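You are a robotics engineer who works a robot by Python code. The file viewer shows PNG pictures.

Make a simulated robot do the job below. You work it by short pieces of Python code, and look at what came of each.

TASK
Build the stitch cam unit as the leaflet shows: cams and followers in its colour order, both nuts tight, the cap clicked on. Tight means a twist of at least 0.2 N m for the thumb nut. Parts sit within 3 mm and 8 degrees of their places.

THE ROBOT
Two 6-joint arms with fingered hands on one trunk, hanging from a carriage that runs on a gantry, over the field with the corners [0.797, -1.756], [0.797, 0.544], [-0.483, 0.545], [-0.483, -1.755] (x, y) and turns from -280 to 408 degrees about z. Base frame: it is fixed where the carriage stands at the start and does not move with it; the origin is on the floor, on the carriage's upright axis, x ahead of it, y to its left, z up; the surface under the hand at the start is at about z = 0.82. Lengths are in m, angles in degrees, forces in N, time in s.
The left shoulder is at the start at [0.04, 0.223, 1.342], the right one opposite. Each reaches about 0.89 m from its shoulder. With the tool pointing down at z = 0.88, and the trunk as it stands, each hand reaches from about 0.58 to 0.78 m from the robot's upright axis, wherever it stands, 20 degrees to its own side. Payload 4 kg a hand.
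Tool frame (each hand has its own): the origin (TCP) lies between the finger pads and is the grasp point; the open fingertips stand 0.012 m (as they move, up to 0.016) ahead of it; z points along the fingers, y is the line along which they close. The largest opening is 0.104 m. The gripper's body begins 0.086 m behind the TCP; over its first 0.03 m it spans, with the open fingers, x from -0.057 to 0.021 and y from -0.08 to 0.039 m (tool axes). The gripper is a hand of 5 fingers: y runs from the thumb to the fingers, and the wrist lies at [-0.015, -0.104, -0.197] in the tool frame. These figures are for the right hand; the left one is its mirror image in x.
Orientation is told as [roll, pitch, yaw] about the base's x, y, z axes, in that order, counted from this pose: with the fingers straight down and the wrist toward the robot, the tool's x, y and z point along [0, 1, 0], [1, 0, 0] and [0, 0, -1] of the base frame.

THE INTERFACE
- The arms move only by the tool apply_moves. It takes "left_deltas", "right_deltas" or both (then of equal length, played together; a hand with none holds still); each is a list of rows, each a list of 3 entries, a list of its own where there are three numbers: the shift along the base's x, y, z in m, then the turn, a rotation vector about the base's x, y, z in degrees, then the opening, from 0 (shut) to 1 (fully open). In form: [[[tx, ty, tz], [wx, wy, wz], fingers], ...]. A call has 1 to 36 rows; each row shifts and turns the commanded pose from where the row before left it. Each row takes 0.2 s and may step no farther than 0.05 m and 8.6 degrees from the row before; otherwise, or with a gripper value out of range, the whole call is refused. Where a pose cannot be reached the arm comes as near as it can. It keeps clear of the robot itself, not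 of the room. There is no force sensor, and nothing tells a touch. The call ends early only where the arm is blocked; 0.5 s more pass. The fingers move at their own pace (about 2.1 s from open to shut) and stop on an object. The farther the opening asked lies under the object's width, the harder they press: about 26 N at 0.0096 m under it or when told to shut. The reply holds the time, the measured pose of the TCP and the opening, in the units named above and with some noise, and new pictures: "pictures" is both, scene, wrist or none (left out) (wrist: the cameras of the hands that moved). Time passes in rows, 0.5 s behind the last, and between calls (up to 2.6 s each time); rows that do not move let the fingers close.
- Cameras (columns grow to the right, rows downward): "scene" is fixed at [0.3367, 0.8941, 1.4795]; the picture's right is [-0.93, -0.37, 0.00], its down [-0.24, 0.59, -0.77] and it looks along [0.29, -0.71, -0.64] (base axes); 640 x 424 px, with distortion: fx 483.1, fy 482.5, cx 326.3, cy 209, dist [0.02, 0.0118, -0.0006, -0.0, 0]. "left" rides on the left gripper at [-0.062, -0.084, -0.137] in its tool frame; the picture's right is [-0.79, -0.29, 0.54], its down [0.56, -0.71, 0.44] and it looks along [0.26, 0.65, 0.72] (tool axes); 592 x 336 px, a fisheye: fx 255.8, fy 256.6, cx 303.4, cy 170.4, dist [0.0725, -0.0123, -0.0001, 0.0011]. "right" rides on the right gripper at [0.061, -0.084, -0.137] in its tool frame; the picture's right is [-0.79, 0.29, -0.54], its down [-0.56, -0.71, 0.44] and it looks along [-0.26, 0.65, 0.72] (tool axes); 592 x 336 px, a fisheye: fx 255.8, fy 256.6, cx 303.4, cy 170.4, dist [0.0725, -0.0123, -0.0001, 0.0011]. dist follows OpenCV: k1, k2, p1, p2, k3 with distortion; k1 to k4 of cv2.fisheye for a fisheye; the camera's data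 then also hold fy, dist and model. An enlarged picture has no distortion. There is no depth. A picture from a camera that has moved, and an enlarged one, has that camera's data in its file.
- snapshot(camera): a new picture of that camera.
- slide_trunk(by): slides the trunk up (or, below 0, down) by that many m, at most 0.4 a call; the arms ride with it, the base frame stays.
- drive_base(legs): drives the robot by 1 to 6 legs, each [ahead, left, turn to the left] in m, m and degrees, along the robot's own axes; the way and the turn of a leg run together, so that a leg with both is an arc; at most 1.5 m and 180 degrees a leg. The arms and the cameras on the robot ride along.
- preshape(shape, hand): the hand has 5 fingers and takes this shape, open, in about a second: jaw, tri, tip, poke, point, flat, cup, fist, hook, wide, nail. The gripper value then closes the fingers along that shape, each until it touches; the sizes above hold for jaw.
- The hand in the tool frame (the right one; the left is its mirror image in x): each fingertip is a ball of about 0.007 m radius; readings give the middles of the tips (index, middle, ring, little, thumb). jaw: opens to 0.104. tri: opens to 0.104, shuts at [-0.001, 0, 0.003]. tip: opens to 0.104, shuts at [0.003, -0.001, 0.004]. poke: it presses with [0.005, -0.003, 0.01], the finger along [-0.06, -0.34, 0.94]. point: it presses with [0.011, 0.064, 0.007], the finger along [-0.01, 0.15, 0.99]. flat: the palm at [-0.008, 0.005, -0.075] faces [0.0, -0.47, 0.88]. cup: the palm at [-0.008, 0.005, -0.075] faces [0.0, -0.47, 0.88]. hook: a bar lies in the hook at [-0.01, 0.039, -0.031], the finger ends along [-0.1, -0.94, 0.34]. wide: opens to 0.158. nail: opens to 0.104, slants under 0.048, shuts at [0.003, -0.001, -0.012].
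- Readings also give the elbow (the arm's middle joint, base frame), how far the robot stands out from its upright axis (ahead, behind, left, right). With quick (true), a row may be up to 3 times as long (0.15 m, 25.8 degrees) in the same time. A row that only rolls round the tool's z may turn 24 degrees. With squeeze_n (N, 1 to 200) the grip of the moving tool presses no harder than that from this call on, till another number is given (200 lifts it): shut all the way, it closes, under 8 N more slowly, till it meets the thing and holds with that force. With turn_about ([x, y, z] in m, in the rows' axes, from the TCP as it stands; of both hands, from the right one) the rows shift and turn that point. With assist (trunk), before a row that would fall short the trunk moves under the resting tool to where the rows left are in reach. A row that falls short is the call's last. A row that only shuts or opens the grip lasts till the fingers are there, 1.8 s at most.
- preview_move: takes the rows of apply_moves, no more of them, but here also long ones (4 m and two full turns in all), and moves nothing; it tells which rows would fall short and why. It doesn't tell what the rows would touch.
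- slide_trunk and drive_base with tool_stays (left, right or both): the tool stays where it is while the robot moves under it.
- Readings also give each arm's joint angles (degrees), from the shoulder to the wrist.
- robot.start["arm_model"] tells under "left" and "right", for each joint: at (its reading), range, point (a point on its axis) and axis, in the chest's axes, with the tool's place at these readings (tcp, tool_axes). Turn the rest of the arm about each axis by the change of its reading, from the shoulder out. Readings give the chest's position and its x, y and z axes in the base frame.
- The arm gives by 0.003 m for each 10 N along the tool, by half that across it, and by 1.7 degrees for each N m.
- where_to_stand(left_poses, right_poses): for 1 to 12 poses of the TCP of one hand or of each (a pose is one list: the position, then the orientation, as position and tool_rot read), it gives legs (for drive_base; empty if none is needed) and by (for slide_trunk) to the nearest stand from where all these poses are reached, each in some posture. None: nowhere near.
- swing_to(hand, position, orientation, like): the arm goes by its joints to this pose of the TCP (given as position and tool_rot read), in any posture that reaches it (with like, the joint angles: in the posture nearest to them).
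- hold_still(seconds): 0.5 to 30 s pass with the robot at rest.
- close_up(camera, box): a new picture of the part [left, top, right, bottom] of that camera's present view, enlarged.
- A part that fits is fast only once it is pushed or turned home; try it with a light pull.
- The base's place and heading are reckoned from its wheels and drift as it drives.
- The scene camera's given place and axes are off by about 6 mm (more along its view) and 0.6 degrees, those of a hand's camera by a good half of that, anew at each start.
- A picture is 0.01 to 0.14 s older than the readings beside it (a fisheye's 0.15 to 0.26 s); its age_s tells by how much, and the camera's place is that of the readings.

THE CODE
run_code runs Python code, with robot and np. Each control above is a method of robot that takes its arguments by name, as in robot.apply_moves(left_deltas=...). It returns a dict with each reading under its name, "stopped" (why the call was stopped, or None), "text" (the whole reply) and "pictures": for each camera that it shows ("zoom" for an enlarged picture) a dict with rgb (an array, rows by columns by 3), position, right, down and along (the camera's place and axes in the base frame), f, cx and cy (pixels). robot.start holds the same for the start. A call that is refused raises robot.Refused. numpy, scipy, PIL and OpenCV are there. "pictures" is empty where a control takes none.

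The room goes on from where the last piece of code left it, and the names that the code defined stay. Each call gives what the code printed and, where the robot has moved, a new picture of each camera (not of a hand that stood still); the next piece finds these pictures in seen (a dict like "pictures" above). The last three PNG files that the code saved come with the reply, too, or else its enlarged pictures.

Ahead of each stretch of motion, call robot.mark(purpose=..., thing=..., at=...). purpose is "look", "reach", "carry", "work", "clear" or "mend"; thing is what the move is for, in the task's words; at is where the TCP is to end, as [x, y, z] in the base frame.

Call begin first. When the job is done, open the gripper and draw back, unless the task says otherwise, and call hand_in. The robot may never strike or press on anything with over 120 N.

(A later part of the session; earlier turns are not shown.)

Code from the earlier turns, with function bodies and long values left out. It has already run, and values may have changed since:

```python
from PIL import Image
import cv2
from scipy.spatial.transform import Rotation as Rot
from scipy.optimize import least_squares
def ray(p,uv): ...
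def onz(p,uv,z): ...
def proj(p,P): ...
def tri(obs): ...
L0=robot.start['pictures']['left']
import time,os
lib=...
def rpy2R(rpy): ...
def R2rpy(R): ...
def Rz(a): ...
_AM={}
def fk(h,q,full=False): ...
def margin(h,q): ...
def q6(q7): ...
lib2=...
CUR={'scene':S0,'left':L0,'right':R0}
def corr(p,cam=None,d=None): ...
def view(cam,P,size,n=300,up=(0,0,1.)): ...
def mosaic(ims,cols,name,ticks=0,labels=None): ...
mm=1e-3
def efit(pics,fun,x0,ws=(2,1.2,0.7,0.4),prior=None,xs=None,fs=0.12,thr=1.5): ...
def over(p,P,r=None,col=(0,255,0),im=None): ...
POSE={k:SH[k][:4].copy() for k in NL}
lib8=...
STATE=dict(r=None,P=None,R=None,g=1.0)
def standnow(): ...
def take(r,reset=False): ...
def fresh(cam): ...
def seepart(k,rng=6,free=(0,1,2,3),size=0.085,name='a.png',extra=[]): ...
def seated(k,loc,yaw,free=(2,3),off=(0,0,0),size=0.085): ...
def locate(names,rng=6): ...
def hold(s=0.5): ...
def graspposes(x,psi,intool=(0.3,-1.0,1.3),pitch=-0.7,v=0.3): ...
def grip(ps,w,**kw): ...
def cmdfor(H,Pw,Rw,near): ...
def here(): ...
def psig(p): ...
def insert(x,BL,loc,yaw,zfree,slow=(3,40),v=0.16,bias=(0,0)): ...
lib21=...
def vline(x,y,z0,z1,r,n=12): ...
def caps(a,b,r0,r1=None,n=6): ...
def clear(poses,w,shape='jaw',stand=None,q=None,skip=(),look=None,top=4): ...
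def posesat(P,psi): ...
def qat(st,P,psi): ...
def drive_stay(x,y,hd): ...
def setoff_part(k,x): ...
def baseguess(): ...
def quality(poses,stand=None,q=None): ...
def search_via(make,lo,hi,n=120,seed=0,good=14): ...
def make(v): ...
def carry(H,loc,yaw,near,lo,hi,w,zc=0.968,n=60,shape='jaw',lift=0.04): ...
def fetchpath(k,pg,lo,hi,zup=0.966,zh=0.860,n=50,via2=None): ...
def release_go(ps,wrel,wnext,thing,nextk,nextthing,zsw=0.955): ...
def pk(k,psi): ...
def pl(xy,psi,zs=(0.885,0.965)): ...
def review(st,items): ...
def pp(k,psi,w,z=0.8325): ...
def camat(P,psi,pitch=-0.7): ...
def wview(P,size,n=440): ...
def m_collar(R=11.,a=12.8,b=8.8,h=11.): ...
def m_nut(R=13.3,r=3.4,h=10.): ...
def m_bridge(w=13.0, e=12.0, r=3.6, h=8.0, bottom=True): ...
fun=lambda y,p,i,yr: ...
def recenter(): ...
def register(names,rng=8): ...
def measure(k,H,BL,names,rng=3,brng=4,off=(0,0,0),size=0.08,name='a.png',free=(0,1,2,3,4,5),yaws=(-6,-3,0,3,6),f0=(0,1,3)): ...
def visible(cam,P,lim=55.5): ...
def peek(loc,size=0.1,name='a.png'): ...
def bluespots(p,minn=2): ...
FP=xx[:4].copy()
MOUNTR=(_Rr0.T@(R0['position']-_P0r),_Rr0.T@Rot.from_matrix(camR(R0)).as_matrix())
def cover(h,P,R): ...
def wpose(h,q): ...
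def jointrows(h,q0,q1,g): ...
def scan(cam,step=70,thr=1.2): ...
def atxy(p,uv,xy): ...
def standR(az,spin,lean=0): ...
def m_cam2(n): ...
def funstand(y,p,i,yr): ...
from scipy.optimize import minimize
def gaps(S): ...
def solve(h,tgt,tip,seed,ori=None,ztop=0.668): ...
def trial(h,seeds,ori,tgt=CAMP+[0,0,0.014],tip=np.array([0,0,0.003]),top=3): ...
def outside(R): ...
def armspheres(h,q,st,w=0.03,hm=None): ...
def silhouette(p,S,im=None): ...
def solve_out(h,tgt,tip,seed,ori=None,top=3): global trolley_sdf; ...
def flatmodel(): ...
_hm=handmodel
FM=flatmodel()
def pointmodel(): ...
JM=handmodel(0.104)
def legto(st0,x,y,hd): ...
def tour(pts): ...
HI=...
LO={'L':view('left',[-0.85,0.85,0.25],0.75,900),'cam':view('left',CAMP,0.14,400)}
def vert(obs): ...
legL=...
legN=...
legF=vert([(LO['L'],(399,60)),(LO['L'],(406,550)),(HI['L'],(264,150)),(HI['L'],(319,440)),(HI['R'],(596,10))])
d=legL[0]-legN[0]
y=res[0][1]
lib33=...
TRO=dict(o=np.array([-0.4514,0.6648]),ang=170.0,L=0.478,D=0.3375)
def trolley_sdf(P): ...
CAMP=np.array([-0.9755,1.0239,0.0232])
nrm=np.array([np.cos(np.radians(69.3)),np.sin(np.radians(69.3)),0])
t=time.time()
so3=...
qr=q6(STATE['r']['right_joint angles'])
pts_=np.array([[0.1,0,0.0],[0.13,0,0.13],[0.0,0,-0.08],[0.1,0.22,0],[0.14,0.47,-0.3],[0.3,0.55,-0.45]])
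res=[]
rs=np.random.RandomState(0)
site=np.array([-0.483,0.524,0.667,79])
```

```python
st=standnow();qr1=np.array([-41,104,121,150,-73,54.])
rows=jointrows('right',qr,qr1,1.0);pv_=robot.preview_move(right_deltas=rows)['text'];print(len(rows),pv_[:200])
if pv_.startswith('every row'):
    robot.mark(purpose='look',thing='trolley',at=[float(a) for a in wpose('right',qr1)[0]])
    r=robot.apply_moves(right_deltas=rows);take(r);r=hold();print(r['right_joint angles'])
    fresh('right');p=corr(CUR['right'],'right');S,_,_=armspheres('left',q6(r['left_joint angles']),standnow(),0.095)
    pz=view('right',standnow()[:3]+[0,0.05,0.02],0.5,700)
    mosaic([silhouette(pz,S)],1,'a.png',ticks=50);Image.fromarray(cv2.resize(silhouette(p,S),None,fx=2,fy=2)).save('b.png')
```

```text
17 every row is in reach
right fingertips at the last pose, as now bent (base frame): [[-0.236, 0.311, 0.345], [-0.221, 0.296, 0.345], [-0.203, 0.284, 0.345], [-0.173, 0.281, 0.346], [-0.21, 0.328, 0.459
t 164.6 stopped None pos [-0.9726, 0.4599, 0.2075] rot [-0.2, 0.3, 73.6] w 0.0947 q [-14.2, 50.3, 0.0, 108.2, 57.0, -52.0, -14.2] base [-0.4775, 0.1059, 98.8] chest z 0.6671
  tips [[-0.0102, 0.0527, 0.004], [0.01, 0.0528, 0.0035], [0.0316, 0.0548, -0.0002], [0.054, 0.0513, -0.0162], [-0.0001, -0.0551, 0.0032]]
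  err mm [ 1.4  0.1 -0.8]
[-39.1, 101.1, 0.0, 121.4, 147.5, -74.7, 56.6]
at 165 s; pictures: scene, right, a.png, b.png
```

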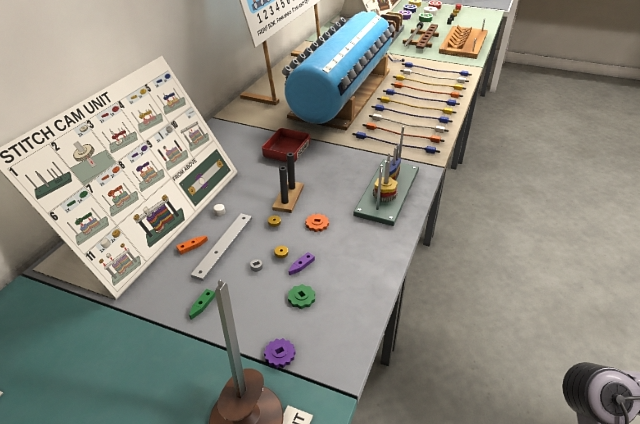

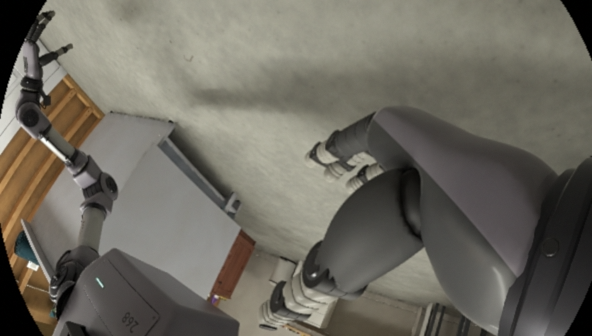

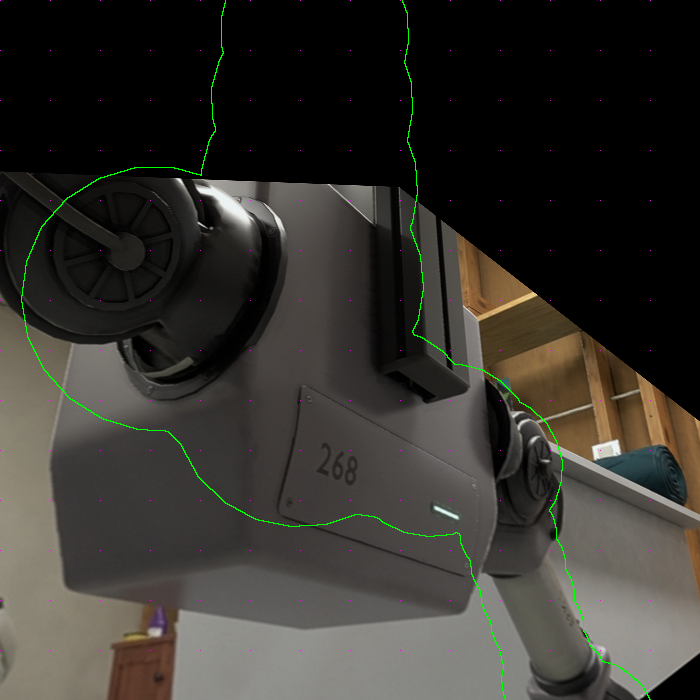

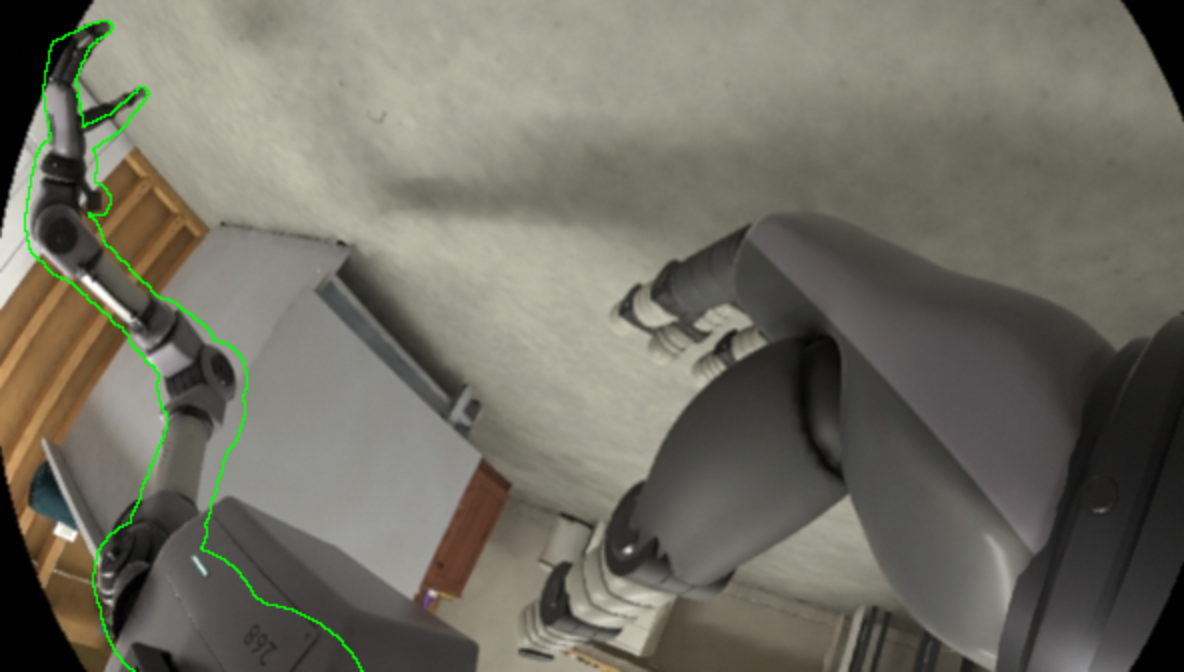

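```python
st=standnow();Rc=Rz(st[3])
def symm(uvR,uvL):
    f=lambda v:np.r_[proj(pz,Rc@np.array([v[0],-v[1],v[2]])+st[:3])-uvR,proj(pz,Rc@np.array([v[0],v[1],v[2]])+st[:3])-uvL]
    s=least_squares(f,[0.1,0.08,-0.08]);return np.round(s.x,3),np.round(np.abs(s.fun).max(),1)
print('plate screws top',symm((309,398),(473,485)),'bottom',symm((289,503),(467,566)))
print('rail front bottom',symm((417,356),(469,380)),'rail back bottom',symm((379,374),(431,403)))
print('box bottom',symm((235,612),(465,612)))
pz2=view('right',Rc@np.array([0.11,0,0.03])+st[:3],0.22,600);im=pz2['rgb'].copy()
for xx in (0.09,0.11,0.13): im=over(pz2,np.array([Rc@np.array([xx,0.03,z])+st[:3] for z in np.linspace(-0.05,0.15,40)]),im=im)
Image.fromarray(im).save('a.png')
```

```text
plate screws top (array([ 0.087,  0.096, -0.06 ]), np.float64(0.1)) bottom (array([ 0.076,  0.097, -0.117]), np.float64(0.2))
rail front bottom (array([ 0.12 ,  0.03 , -0.013]), np.float64(4.9)) rail back bottom (array([ 0.09 ,  0.031, -0.02 ]), np.float64(1.7))
box bottom (array([ 0.059,  0.112, -0.162]), np.float64(25.7))
at 165 s; pictures: a.png
```

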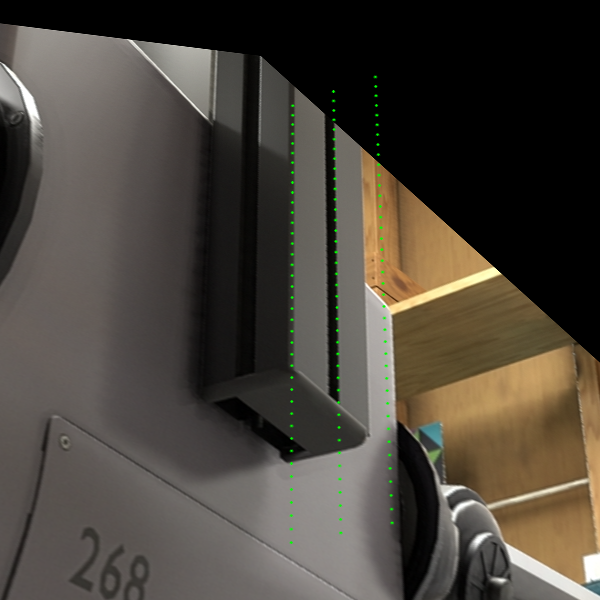

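```python
lib34=r'''
_as=armspheres if '_as' not in globals() else _as
TRUNK=np.vstack([caps((0.109,y,-0.01),(0.109,y,0.25),0.013,n=14) for y in (-0.019,0,0.019)]+[caps((0.06,y,-0.12),(0.06,y,0.2),0.032,n=8) for y in np.linspace(-0.1,0.1,7)])
def armspheres(h,q,st,w=0.03,hm=None):
    S,P,R=_as(h,q,st,w,hm);S['trunk']=np.c_[TRUNK[:,:3]@Rz(st[3]).T+st[:3],TRUNK[:,3]];return S,P,R
TIPJ=np.array([0.0,0.0585,0.0035])
def armgap(q,st,hm):
    S,P,R=armspheres('left',q,st,hm=hm);A=np.vstack([a for k,a in S.items() if k not in('trunk',)]);return trolley_sdf(A[:,:3])-A[:,3],A[:,2]-A[:,3],P,R,S
def posefor(tgt,st,q0,Rwant,hm,tip=TIPJ,wo=0.03,cap=0.05,wq=0.002,floor=0.003):
    rg=_AM['left']['rng'];q0=np.array(q0,float)
    def cons(v): g,z,P,R,S=armgap(v[:6]*57.3,st,hm);return np.r_[g-v[6],z-floor,cap-v[6]]*10
    def eq(v): P,R=fk('left',v[:6]*57.3);return (Rz(st[3])@(P+R@tip)+st[:3]-tgt)*10
    def obj(v):
        R=Rz(st[3])@fk('left',v[:6]*57.3)[1];e=Rot.from_matrix(R@Rwant.T).as_rotvec()
        return 10*(-v[6]+wo*e@e+wq*np.sum((v[:6]-q0/57.3)**2))
    b=[((lo+4)/57.3,(hi-4)/57.3) for lo,hi in rg]+[(-0.1,0.2)];b[4]=(16/57.3,b[4][1]);b[2]=(22/57.3,b[2][1])
    s=minimize(obj,np.r_[q0/57.3,0],method='SLSQP',bounds=b,constraints=[dict(type='ineq',fun=cons),dict(type='eq',fun=eq)],options=dict(maxiter=80))
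    q=s.x[:6]*57.3;g,z,P,R,S=armgap(q,st,hm);G_=gaps(S);G_.pop('trunk')
    return q,g.min(),R,np.abs(eq(s.x)).max()/10,min(G_,key=G_.get)
'''
exec(lib34)
Rw=rpy2R([0,0,69.3]);res=[]
for yy in (0.51,0.517,0.522):
    for hd in (76,78,80,82):
        site=np.array([-0.483,yy,0.667,hd]);q,g,R,e,k=posefor(CAMP+nrm*0.012+[0,0,0.026],site,[-14,44,54,-78,23,100],Rw,JM)
        print(yy,hd,np.round(q),'gap %.0f'%(g/mm),k,'trunk %.0f'%(gaps(armspheres('left',q,site)[0])['trunk']/mm),np.round(R2rpy(R)),'%.4f'%e)
```

```text
0.51 76 [-16.  45.  53. -77.  20. 109.] gap 31 fore trunk 23 [ 7. -0. 77.] 0.0000
0.51 78 [-12.  43.  52. -80.  23. 109.] gap 30 fore trunk 23 [ 6. -0. 77.] 0.0000
0.51 80 [ -8.  42.  50. -83.  26. 108.] gap 29 fore trunk 23 [ 6. -0. 76.] 0.0000
0.51 82 [ -5.  41.  48. -86.  28. 107.] gap 27 fore trunk 24 [ 5. -1. 76.] 0.0000
0.517 76 [-17.  44.  52. -68.  22.  99.] gap 31 shoulder trunk 16 [ 6. -1. 75.] 0.0000
0.517 78 [-14.  44.  53. -79.  22. 109.] gap 31 fore trunk 16 [ 7. -0. 77.] 0.0000
0.517 80 [-10.  42.  51. -82.  25. 109.] gap 30 fore trunk 17 [ 6. -0. 76.] 0.0000
0.517 82 [ -6.  41.  49. -85.  28. 108.] gap 28 fore trunk 17 [ 5. -1. 76.] 0.0000
0.522 76 [-14.  46.  48. -69.  30.  99.] gap 26 fore trunk 12 [ 3.  1. 72.] 0.0000
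0.522 78 [-15.  44.  54. -79.  21. 109.] gap 32 fore trunk 11 [ 7. -0. 77.] 0.0000
0.522 80 [-11.  43.  52. -82.  24. 109.] gap 31 fore trunk 12 [ 6. -1. 76.] 0.0000
0.522 82 [ -8.  41.  50. -84.  27. 108.] gap 29 fore trunk 12 [ 5. -1. 76.] 0.0000
at 165 s; pictures: none, as the robot has not moved
```

```python
site=np.array([-0.483,0.51,0.667,77.]);WP={};q=np.array([-14,44,53,-78,21,109.])
for nm,tg in (('C',CAMP+nrm*0.012+[0,0,0.026]),('B',CAMP+nrm*-0.015+[0,0,0.058]),('A2',[-1.03,0.93,0.10]),('A1',[-1.07,0.83,0.12]),('A0',[-1.08,0.70,0.14])):
    q,g,R,e,k=posefor(np.array(tg),site,q,Rw,JM,cap=0.06);WP[nm]=q;print(nm,np.round(q),'gap %.0f'%(g/mm),k,np.round(R2rpy(R)),'%.4f'%e)
def bench(S): A=np.vstack(list(S.values()));return (np.hypot(np.maximum(A[:,0]+1.17,0),np.maximum(A[:,1]+0.15,0))-A[:,3]).min()
st=standnow();q0=q6(STATE['r']['left_joint angles']);o=[]
for t in np.linspace(0,1,11):
    S,P,R=armspheres('left',q0+(WP['A0']-q0)*t,st,hm=JM);o.append((round(min(gaps(S).values()),2),round(bench(S),2),round(min((v[:,2]-v[:,3]).min() for v in S.values()),2)))
print('swing',o);o=[]
for t in np.linspace(0,1,11):
    S,P,R=armspheres('left',WP['A0'],st+(site-st)*t,hm=JM);Sr,_,_=armspheres('right',q6(STATE['r']['right_joint angles']),st+(site-st)*t,hm=JM);S.pop('trunk');Sr.pop('trunk');o.append((round(min(gaps(S).values()),3),round(bench(S),2),round(min(gaps(Sr).values()),2)))
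print('drive',o)
PA,RA=wpose('left',WP['A0']);print(PA,R2rpy(RA))
```

```text
C [-14.  44.  53. -79.  22. 111.] gap 31 fore [ 7. -0. 77.] 0.0000
B [-20.  51.  55. -68.  31. 105.] gap 41 shoulder [ 1.  2. 71.] 0.0000
A2 [-37.  59.  58. -42.  34.  90.] gap 41 shoulder [-3.  5. 68.] 0.0000
A1 [-54.  60.  55. -12.  45.  65.] gap 41 shoulder [-8.  2. 65.] 0.0000
A0 [-62.  52.  48.   1.  64.  46.] gap 41 shoulder [-10.  -7.  64.] 0.0000
swing [(np.float64(0.21), np.float64(0.22), np.float64(0.2)), (np.float64(0.24), np.float64(0.21), np.float64(0.16)), (np.float64(0.28), np.float64(0.21), np.float64(0.13)), (np.float64(0.33), np.float64(0.2), np.float64(0.11)), (np.float64(0.38), np.float64(0.19), np.float64(0.09)), (np.float64(0.42), np.float64(0.18), np.float64(0.08)), (np.float64(0.42), np.float64(0.16), np.float64(0.07)), (np.float64(0.42), np.float64(0.15), np.float64(0.07)), (np.float64(0.42), np.float64(0.09), np.float64(0.08)), (np.float64(0.42), np.float64(0.04), np.float64(0.09)), (np.float64(0.42), np.float64(-0.01), np.float64(0.12))]
drive [(np.float64(0.487), np.float64(-0.01), np.float64(0.32)), (np.float64(0.443), np.float64(0.03), np.float64(0.31)), (np.float64(0.4), np.float64(0.09), np.float64(0.32)), (np.float64(0.358), np.float64(0.15), np.float64(0.32)), (np.float64(0.314), np.float64(0.21), np.float64(0.29)), (np.float64(0.269), np.float64(0.28), np.float64(0.26)), (np.float64(0.224), np.float64(0.35), np.float64(0.23)), (np.float64(0.179), np.float64(0.41), np.float64(0.2)), (np.float64(0.133), np.float64(0.47), np.float64(0.17)), (np.float64(0.088), np.float64(0.53), np.float64(0.14)), (np.float64(0.041), np.float64(0.59), np.float64(0.11))]
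[-1.1068  0.0057  0.1362] [-9.7437 -7.1874 85.8343]
at 165 s; pictures: none, as the robot has not moved
```

```python
POSE['fpurple']=FP
import inspect
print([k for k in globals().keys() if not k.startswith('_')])
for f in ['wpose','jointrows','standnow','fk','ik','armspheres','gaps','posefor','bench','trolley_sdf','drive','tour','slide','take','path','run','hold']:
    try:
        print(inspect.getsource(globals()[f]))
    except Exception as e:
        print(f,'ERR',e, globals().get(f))
```

```text
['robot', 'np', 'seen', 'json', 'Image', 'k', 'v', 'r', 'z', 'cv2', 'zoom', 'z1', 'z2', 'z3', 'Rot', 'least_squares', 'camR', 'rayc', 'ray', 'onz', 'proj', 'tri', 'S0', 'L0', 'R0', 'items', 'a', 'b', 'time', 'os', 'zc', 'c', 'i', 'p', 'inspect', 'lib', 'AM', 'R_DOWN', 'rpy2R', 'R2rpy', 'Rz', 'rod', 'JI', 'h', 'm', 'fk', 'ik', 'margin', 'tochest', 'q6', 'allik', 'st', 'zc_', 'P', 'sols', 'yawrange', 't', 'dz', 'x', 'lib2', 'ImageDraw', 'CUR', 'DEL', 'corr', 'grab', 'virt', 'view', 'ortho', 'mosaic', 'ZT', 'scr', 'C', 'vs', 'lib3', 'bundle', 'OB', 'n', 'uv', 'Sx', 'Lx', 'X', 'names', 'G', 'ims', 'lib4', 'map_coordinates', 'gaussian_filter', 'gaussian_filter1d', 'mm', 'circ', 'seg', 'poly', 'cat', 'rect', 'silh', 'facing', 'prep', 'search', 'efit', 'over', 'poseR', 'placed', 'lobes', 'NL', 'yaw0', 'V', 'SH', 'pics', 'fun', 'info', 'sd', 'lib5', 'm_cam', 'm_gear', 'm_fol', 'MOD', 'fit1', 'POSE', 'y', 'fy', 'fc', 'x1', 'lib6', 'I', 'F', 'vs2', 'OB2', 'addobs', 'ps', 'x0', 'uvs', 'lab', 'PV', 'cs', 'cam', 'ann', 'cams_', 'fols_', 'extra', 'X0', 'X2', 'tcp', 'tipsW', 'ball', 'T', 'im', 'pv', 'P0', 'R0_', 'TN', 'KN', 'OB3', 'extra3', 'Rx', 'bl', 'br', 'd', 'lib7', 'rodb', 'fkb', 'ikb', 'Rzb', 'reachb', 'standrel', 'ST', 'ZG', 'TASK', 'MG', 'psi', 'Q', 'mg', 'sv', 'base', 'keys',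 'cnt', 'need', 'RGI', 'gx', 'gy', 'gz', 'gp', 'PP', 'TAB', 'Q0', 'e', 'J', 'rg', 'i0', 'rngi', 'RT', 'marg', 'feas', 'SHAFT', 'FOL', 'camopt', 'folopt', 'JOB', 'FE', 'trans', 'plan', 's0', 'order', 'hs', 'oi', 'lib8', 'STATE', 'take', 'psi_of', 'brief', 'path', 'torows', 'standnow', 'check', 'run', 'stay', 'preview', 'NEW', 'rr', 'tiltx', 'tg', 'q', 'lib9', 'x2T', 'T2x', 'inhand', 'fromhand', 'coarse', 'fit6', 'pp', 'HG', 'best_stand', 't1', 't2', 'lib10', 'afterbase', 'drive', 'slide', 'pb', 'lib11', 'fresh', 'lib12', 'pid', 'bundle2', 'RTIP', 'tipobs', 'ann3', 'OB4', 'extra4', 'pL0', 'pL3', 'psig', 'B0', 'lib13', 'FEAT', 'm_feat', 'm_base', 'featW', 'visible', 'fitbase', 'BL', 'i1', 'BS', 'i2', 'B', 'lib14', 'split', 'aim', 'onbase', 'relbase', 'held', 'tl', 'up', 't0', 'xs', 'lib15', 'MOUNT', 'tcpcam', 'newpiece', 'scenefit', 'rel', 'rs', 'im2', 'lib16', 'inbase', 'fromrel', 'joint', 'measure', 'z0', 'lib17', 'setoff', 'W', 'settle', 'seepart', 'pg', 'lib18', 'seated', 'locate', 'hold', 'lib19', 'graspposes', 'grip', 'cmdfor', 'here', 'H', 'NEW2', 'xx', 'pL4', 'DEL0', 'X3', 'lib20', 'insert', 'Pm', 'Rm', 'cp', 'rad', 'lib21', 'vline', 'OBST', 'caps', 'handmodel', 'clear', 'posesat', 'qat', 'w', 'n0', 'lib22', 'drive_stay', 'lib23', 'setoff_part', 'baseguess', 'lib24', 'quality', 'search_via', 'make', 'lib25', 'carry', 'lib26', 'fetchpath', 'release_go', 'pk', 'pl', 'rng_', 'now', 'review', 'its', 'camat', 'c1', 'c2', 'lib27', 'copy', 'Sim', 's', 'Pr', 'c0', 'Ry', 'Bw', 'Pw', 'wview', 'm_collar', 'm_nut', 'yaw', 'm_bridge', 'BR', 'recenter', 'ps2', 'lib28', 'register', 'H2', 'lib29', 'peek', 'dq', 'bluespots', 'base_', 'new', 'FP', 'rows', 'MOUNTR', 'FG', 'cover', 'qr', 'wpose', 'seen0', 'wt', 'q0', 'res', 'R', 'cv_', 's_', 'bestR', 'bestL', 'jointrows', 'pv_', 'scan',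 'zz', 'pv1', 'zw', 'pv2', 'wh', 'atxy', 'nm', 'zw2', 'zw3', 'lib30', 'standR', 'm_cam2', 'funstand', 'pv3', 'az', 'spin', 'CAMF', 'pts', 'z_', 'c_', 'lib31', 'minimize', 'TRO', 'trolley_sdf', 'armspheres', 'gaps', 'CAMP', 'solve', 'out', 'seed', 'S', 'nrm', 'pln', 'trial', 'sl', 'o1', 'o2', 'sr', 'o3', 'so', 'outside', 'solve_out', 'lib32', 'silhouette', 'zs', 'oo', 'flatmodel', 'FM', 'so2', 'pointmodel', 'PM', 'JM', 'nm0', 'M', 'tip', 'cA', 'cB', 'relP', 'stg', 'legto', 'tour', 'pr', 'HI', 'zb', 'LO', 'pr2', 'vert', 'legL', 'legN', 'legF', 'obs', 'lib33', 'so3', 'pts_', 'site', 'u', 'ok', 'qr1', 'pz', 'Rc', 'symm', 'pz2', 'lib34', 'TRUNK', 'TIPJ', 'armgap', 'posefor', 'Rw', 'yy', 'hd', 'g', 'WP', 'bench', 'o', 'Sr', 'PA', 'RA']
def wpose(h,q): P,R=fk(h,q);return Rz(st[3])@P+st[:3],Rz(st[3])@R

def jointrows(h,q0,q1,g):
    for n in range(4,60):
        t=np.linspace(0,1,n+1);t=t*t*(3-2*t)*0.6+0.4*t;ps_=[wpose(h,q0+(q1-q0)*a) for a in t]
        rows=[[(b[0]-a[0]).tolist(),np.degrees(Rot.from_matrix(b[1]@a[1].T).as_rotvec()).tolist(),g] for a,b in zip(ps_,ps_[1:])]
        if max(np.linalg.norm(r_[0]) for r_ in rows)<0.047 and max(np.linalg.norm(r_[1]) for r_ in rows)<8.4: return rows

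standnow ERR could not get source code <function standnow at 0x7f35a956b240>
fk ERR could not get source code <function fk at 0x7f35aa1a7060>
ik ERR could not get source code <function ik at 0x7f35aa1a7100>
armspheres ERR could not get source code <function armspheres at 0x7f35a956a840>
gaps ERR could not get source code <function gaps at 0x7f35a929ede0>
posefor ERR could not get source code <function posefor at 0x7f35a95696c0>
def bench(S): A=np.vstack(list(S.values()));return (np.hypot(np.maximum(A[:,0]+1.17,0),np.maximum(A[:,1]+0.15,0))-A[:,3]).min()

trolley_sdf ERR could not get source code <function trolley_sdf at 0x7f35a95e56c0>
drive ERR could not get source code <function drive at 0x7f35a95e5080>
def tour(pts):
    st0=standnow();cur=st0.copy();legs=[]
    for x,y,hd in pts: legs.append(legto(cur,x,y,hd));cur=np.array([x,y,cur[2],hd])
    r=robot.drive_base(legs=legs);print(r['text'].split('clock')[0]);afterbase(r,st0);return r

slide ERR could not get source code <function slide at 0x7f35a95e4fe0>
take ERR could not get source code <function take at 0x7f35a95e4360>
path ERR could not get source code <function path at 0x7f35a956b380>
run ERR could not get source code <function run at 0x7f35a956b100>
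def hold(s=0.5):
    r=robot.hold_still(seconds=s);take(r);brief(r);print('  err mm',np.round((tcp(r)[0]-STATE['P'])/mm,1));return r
at 165 s; pictures: none, as the robot has not moved
```

```python
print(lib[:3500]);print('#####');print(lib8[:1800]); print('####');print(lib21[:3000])
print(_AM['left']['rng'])
a=robot.snapshot(camera='left');b=robot.snapshot(camera='right')
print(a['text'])
Image.fromarray(cv2.resize(a['pictures']['left']['rgb'],None,fx=2,fy=2,interpolation=cv2.INTER_CUBIC)).save('l.png')
Image.fromarray(cv2.resize(b['pictures']['right']['rgb'],None,fx=2,fy=2,interpolation=cv2.INTER_CUBIC)).save('r.png')
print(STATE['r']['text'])
```

```text
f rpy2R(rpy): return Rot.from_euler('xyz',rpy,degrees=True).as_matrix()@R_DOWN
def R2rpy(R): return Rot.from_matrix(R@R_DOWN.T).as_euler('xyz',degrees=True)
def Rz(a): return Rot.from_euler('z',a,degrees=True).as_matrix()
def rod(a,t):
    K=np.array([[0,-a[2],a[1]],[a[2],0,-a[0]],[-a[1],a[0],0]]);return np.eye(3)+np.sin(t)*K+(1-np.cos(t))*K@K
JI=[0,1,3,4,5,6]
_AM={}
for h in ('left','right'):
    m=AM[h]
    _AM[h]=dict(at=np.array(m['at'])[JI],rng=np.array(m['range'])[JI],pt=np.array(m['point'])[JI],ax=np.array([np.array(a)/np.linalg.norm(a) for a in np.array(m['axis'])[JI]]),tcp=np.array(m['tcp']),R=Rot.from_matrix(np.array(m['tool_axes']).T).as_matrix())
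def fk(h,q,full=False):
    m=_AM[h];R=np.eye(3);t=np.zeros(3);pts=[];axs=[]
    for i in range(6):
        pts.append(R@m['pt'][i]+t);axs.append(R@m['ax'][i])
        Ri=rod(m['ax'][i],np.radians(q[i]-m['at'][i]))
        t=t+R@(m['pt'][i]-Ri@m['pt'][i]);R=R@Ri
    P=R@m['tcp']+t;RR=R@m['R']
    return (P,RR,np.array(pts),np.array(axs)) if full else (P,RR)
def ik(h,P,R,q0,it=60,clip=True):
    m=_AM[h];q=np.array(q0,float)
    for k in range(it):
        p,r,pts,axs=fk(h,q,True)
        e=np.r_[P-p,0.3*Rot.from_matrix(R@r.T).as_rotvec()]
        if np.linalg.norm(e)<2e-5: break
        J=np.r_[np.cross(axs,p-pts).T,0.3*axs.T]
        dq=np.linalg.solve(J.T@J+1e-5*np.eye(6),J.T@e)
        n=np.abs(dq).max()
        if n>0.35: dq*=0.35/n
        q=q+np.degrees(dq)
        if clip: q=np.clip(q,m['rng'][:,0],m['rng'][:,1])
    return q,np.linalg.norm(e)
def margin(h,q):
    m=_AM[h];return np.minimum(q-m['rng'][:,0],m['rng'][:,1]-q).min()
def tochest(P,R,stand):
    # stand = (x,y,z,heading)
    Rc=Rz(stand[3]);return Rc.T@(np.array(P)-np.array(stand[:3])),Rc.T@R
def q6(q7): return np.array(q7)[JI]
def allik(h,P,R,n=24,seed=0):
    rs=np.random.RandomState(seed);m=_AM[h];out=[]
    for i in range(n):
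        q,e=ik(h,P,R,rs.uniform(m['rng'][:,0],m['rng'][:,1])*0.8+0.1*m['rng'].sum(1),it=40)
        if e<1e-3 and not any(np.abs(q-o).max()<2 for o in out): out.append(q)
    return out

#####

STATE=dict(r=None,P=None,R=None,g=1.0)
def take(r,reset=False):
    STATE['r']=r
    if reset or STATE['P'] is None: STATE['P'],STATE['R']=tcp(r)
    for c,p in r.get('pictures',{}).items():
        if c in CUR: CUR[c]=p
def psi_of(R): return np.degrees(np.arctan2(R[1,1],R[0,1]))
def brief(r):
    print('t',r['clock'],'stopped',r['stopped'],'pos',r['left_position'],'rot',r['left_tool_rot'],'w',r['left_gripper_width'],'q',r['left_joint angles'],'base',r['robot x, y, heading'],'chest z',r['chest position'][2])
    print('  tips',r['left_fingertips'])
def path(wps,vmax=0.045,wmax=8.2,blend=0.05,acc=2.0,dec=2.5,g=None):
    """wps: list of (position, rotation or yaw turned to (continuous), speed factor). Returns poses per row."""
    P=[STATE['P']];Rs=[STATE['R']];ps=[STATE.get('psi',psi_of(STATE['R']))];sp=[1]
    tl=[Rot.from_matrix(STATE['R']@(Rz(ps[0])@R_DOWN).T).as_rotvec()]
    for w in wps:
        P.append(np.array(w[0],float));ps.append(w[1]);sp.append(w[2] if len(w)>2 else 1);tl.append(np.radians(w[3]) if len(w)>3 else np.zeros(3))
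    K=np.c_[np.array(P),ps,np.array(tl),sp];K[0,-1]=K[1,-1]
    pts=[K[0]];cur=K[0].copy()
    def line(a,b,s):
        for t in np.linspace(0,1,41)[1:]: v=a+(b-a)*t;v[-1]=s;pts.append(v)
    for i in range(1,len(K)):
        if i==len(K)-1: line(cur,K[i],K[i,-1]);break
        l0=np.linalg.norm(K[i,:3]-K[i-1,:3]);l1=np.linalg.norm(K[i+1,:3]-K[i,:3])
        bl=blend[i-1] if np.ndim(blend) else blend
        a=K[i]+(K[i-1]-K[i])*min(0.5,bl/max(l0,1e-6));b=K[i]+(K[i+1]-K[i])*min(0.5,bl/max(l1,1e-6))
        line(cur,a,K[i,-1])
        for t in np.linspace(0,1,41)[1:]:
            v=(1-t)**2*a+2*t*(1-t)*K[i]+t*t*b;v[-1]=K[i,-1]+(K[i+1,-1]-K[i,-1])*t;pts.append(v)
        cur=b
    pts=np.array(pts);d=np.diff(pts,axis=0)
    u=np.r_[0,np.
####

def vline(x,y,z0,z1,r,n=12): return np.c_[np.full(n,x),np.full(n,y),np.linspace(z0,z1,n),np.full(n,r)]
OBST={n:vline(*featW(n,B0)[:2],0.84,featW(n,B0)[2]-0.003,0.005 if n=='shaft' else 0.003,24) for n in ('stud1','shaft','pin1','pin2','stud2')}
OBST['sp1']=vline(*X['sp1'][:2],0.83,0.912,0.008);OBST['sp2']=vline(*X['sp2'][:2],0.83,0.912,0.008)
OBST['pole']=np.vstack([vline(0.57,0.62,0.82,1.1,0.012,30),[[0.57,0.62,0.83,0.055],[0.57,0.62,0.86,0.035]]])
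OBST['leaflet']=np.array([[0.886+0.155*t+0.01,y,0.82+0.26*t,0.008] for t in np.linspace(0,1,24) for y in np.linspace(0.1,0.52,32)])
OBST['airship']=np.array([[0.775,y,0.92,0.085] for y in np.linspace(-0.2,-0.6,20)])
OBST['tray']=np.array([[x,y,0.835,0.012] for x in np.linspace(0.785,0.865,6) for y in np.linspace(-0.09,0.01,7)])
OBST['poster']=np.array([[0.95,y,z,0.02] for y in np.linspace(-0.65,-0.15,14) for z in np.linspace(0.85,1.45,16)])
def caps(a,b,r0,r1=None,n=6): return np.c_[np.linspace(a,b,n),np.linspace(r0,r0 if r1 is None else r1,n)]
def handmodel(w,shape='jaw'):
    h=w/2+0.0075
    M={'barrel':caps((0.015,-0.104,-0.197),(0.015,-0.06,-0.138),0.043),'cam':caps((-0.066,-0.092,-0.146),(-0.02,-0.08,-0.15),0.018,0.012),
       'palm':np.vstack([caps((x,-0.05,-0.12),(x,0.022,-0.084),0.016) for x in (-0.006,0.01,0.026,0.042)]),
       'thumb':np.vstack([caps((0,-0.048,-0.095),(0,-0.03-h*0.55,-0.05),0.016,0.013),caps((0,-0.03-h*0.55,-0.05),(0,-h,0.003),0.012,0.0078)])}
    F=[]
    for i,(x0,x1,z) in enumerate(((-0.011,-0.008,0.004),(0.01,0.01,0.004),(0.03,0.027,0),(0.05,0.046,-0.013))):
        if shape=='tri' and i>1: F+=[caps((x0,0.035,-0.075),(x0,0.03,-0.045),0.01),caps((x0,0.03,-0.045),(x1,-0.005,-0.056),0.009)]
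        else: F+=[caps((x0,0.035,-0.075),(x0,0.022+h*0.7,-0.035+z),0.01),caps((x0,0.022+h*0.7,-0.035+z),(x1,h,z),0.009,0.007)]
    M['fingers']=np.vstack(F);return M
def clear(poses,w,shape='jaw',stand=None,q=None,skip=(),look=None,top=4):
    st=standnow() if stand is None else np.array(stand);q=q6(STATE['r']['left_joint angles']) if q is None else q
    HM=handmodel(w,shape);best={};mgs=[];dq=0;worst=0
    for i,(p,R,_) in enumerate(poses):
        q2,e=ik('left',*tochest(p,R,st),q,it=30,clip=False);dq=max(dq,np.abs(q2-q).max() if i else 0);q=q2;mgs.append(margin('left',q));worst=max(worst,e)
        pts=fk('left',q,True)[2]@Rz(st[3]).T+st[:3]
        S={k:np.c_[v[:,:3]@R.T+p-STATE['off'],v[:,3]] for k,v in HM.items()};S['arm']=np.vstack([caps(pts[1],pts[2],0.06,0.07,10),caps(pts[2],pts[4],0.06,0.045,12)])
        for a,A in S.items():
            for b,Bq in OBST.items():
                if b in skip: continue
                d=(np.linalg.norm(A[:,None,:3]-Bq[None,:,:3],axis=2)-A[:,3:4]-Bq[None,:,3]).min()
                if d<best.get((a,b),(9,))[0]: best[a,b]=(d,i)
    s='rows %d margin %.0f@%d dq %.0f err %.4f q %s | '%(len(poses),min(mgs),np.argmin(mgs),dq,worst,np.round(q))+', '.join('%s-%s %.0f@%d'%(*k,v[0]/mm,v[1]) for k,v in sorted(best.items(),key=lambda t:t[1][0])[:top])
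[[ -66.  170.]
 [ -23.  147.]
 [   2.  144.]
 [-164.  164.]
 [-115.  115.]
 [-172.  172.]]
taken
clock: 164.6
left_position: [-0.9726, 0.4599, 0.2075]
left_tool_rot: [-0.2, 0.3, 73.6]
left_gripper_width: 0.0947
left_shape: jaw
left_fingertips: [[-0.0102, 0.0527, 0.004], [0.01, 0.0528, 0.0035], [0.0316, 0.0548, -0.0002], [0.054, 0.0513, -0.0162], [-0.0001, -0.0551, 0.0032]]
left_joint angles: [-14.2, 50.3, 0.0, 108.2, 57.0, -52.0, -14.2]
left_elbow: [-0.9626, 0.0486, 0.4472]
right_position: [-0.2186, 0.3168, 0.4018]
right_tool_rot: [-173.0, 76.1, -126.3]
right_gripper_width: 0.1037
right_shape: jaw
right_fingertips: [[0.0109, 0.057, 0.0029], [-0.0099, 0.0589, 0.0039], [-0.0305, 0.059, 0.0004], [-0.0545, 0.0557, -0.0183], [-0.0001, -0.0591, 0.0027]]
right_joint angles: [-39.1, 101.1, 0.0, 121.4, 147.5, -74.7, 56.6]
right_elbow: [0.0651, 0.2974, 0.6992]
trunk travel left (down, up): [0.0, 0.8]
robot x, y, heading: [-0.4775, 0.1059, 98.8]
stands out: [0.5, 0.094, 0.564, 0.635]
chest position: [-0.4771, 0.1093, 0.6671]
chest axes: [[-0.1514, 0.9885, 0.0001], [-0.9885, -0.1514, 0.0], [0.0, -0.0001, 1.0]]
at 165 s; pictures: l.png, r.png
```

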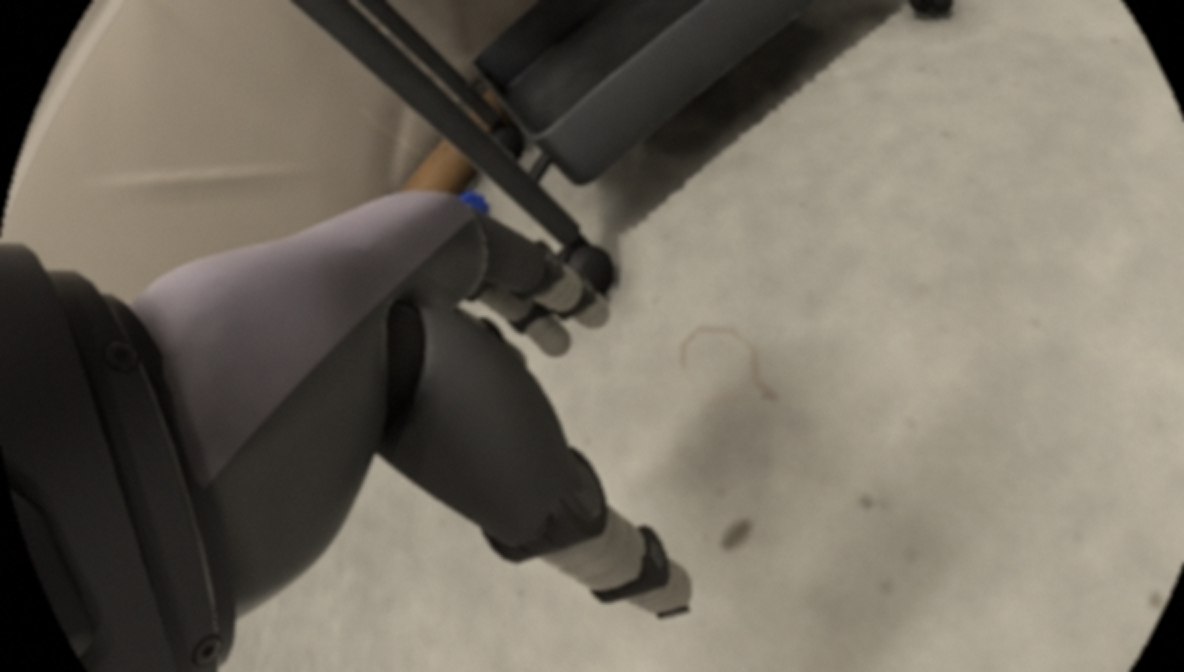

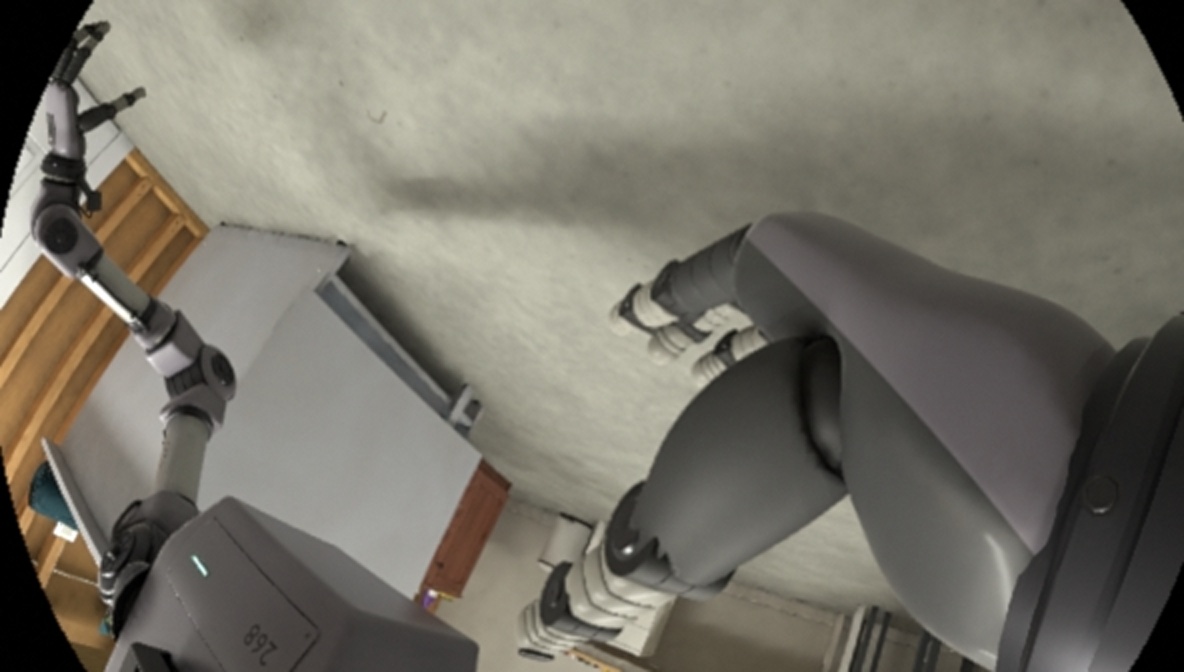

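```python
st=standnow();print(st,site,WP)
def allgap(q,s,hm=JM):
    S,P,R=armspheres('left',q,s,hm=hm);G_=gaps(S);k=min(G_,key=G_.get)
    A=np.vstack([v for kk,v in S.items() if kk!='trunk'])
    return G_[k],k,bench(S),(A[:,2]-A[:,3]).min(),P,R,min(v for kk,v in G_.items() if kk!='trunk')
for k,q in (WP.items() if isinstance(WP,dict) else enumerate(WP)):
    q=np.array(q,float)
    g=allgap(q,np.array(site));g0=allgap(q,st)
    print(k,np.round(q),'site: gap %.3f %s armgap %.3f bench %.2f floor %.3f'%(g[0],g[1],g[6],g[2],g[3]),np.round(g[4],3),'| here: gap %.2f bench %.2f'%(g0[0],g0[2]),np.round(g0[4],3))
    out=[]
    for t in np.linspace(0,1,21):
        s=st+(np.array(site)-st)*t;g=allgap(q,s);out.append((g[6],g[2]))
    print('   drive min armgap %.3f bench %.3f'%tuple(np.min(out,0)))
```

```text
[-0.4771  0.1093  0.6671 98.8   ] [-0.483  0.51   0.667 77.   ] {'C': array([-14.2237,  44.1443,  52.5972, -79.4508,  21.5254, 110.7673]), 'B': array([-19.6568,  51.1014,  54.9917, -68.0459,  31.4579, 104.9663]), 'A2': array([-36.894 ,  58.8535,  57.7924, -42.184 ,  34.128 ,  90.0689]), 'A1': array([-53.5095,  60.387 ,  55.3688, -11.856 ,  45.4706,  64.7806]), 'A0': array([-62.    ,  51.7688,  47.5629,   0.6866,  64.4485,  45.5054])}
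C [-14.  44.  53. -79.  22. 111.] site: gap 0.023 trunk armgap 0.031 bench 0.73 floor 0.041 [-0.984  0.978  0.052] | here: gap 0.34 bench 0.23 [-1.116  0.358  0.053]
   drive min armgap -0.004 bench 0.231
B [-20.  51.  55. -68.  31. 105.] site: gap 0.023 trunk armgap 0.041 bench 0.72 floor 0.073 [-1.     0.955  0.087] | here: gap 0.37 bench 0.20 [-1.122  0.33   0.087]
   drive min armgap 0.031 bench 0.198
A2 [-37.  59.  58. -42.  34.  90.] site: gap 0.023 trunk armgap 0.041 bench 0.68 floor 0.092 [-1.052  0.876  0.109] | here: gap 0.42 bench 0.15 [-1.141  0.238  0.109]
   drive min armgap 0.041 bench 0.147
A1 [-54.  60.  55. -12.  45.  65.] site: gap 0.023 trunk armgap 0.041 bench 0.65 floor 0.111 [-1.095  0.777  0.125] | here: gap 0.42 bench 0.09 [-1.144  0.13   0.125]
   drive min armgap 0.041 bench 0.090
A0 [-62.  52.  48.   1.  64.  46.] site: gap 0.023 trunk armgap 0.041 bench 0.59 floor 0.118 [-1.106  0.648  0.136] | here: gap 0.42 bench -0.01 [-1.107  0.006  0.136]
   drive min armgap 0.041 bench -0.010
at 165 s; pictures: none, as the robot has not moved
```

```python
def floorortho(p,c,size,n=700):
    p=corr(p) if 'Rraw' not in p else p
    g=np.mgrid[0:n,0:n].reshape(2,-1).T
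    Wd=np.c_[c[0]+(g[:,1]-(n-1)/2)*size/n,c[1]-(g[:,0]-(n-1)/2)*size/n,np.zeros(len(g))]
    uv=proj(p,Wd).astype(np.float32).reshape(n,n,2)
    d=Wd-p['position'];cs_=(d@p['along'])/np.linalg.norm(d,axis=1)
    uv[(cs_<0.1).reshape(n,n)]=-50
    im=cv2.remap(p['rgb'],uv[...,0],uv[...,1],cv2.INTER_CUBIC)
    for v in np.arange(-3,3,0.2):
        a=int((v-c[0])*n/size+n/2);b=int(-(v-c[1])*n/size+n/2)
        if 0<=a<n: im[::4,a]=(255,0,255);cv2.putText(im,'%.1f'%v,(a+2,12),0,0.4,(255,255,0),1)
        if 0<=b<n: im[b,::4]=(255,0,255);cv2.putText(im,'%.1f'%v,(2,b-2),0,0.4,(255,255,0),1)
    return im
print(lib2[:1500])
pl_=corr(a['pictures']['left'],'left');pr_=corr(b['pictures']['right'],'right')
mosaic([floorortho(pl_,(-1.2,0.5),2.0),floorortho(pr_,(-1.2,0.5),2.0)],2,'o.png')
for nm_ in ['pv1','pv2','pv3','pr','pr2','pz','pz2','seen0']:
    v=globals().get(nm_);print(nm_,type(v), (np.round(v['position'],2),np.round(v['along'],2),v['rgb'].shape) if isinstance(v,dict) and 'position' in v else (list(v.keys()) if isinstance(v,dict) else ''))
```

```text
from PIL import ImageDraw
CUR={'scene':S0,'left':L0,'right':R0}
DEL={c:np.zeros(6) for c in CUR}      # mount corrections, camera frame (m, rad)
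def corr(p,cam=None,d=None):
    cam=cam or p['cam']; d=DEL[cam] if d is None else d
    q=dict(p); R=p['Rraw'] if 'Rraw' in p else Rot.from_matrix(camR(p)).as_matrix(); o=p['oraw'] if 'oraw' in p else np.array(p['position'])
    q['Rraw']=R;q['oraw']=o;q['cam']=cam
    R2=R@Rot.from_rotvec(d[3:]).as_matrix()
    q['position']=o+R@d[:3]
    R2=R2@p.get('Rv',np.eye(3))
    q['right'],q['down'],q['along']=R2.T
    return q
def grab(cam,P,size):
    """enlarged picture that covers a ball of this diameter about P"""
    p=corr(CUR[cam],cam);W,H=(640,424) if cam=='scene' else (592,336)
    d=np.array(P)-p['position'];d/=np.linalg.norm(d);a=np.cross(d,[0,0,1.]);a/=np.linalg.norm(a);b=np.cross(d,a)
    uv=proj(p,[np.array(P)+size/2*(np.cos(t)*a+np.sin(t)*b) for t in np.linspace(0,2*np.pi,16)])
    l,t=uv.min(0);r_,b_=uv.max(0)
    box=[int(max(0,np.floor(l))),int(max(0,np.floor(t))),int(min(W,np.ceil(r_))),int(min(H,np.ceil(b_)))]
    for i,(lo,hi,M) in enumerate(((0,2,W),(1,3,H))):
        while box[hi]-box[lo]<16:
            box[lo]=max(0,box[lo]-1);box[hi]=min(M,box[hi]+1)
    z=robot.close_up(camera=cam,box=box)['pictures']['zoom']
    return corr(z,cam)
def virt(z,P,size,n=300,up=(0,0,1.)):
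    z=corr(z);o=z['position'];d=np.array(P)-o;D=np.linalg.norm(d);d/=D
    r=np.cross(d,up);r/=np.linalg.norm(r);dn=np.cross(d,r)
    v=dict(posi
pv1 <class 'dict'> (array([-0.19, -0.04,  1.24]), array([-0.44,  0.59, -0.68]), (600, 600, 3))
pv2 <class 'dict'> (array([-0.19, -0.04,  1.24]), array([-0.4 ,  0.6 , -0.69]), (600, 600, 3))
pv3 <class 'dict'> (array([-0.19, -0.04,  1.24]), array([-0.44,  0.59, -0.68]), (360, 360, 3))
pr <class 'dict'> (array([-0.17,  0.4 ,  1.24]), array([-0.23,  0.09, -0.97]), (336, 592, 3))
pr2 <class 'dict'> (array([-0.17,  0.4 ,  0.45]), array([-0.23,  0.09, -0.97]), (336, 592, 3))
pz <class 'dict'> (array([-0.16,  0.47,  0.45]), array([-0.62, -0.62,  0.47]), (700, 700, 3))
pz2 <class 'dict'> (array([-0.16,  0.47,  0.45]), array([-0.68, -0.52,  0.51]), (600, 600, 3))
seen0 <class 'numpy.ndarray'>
at 165 s; pictures: o.png
```

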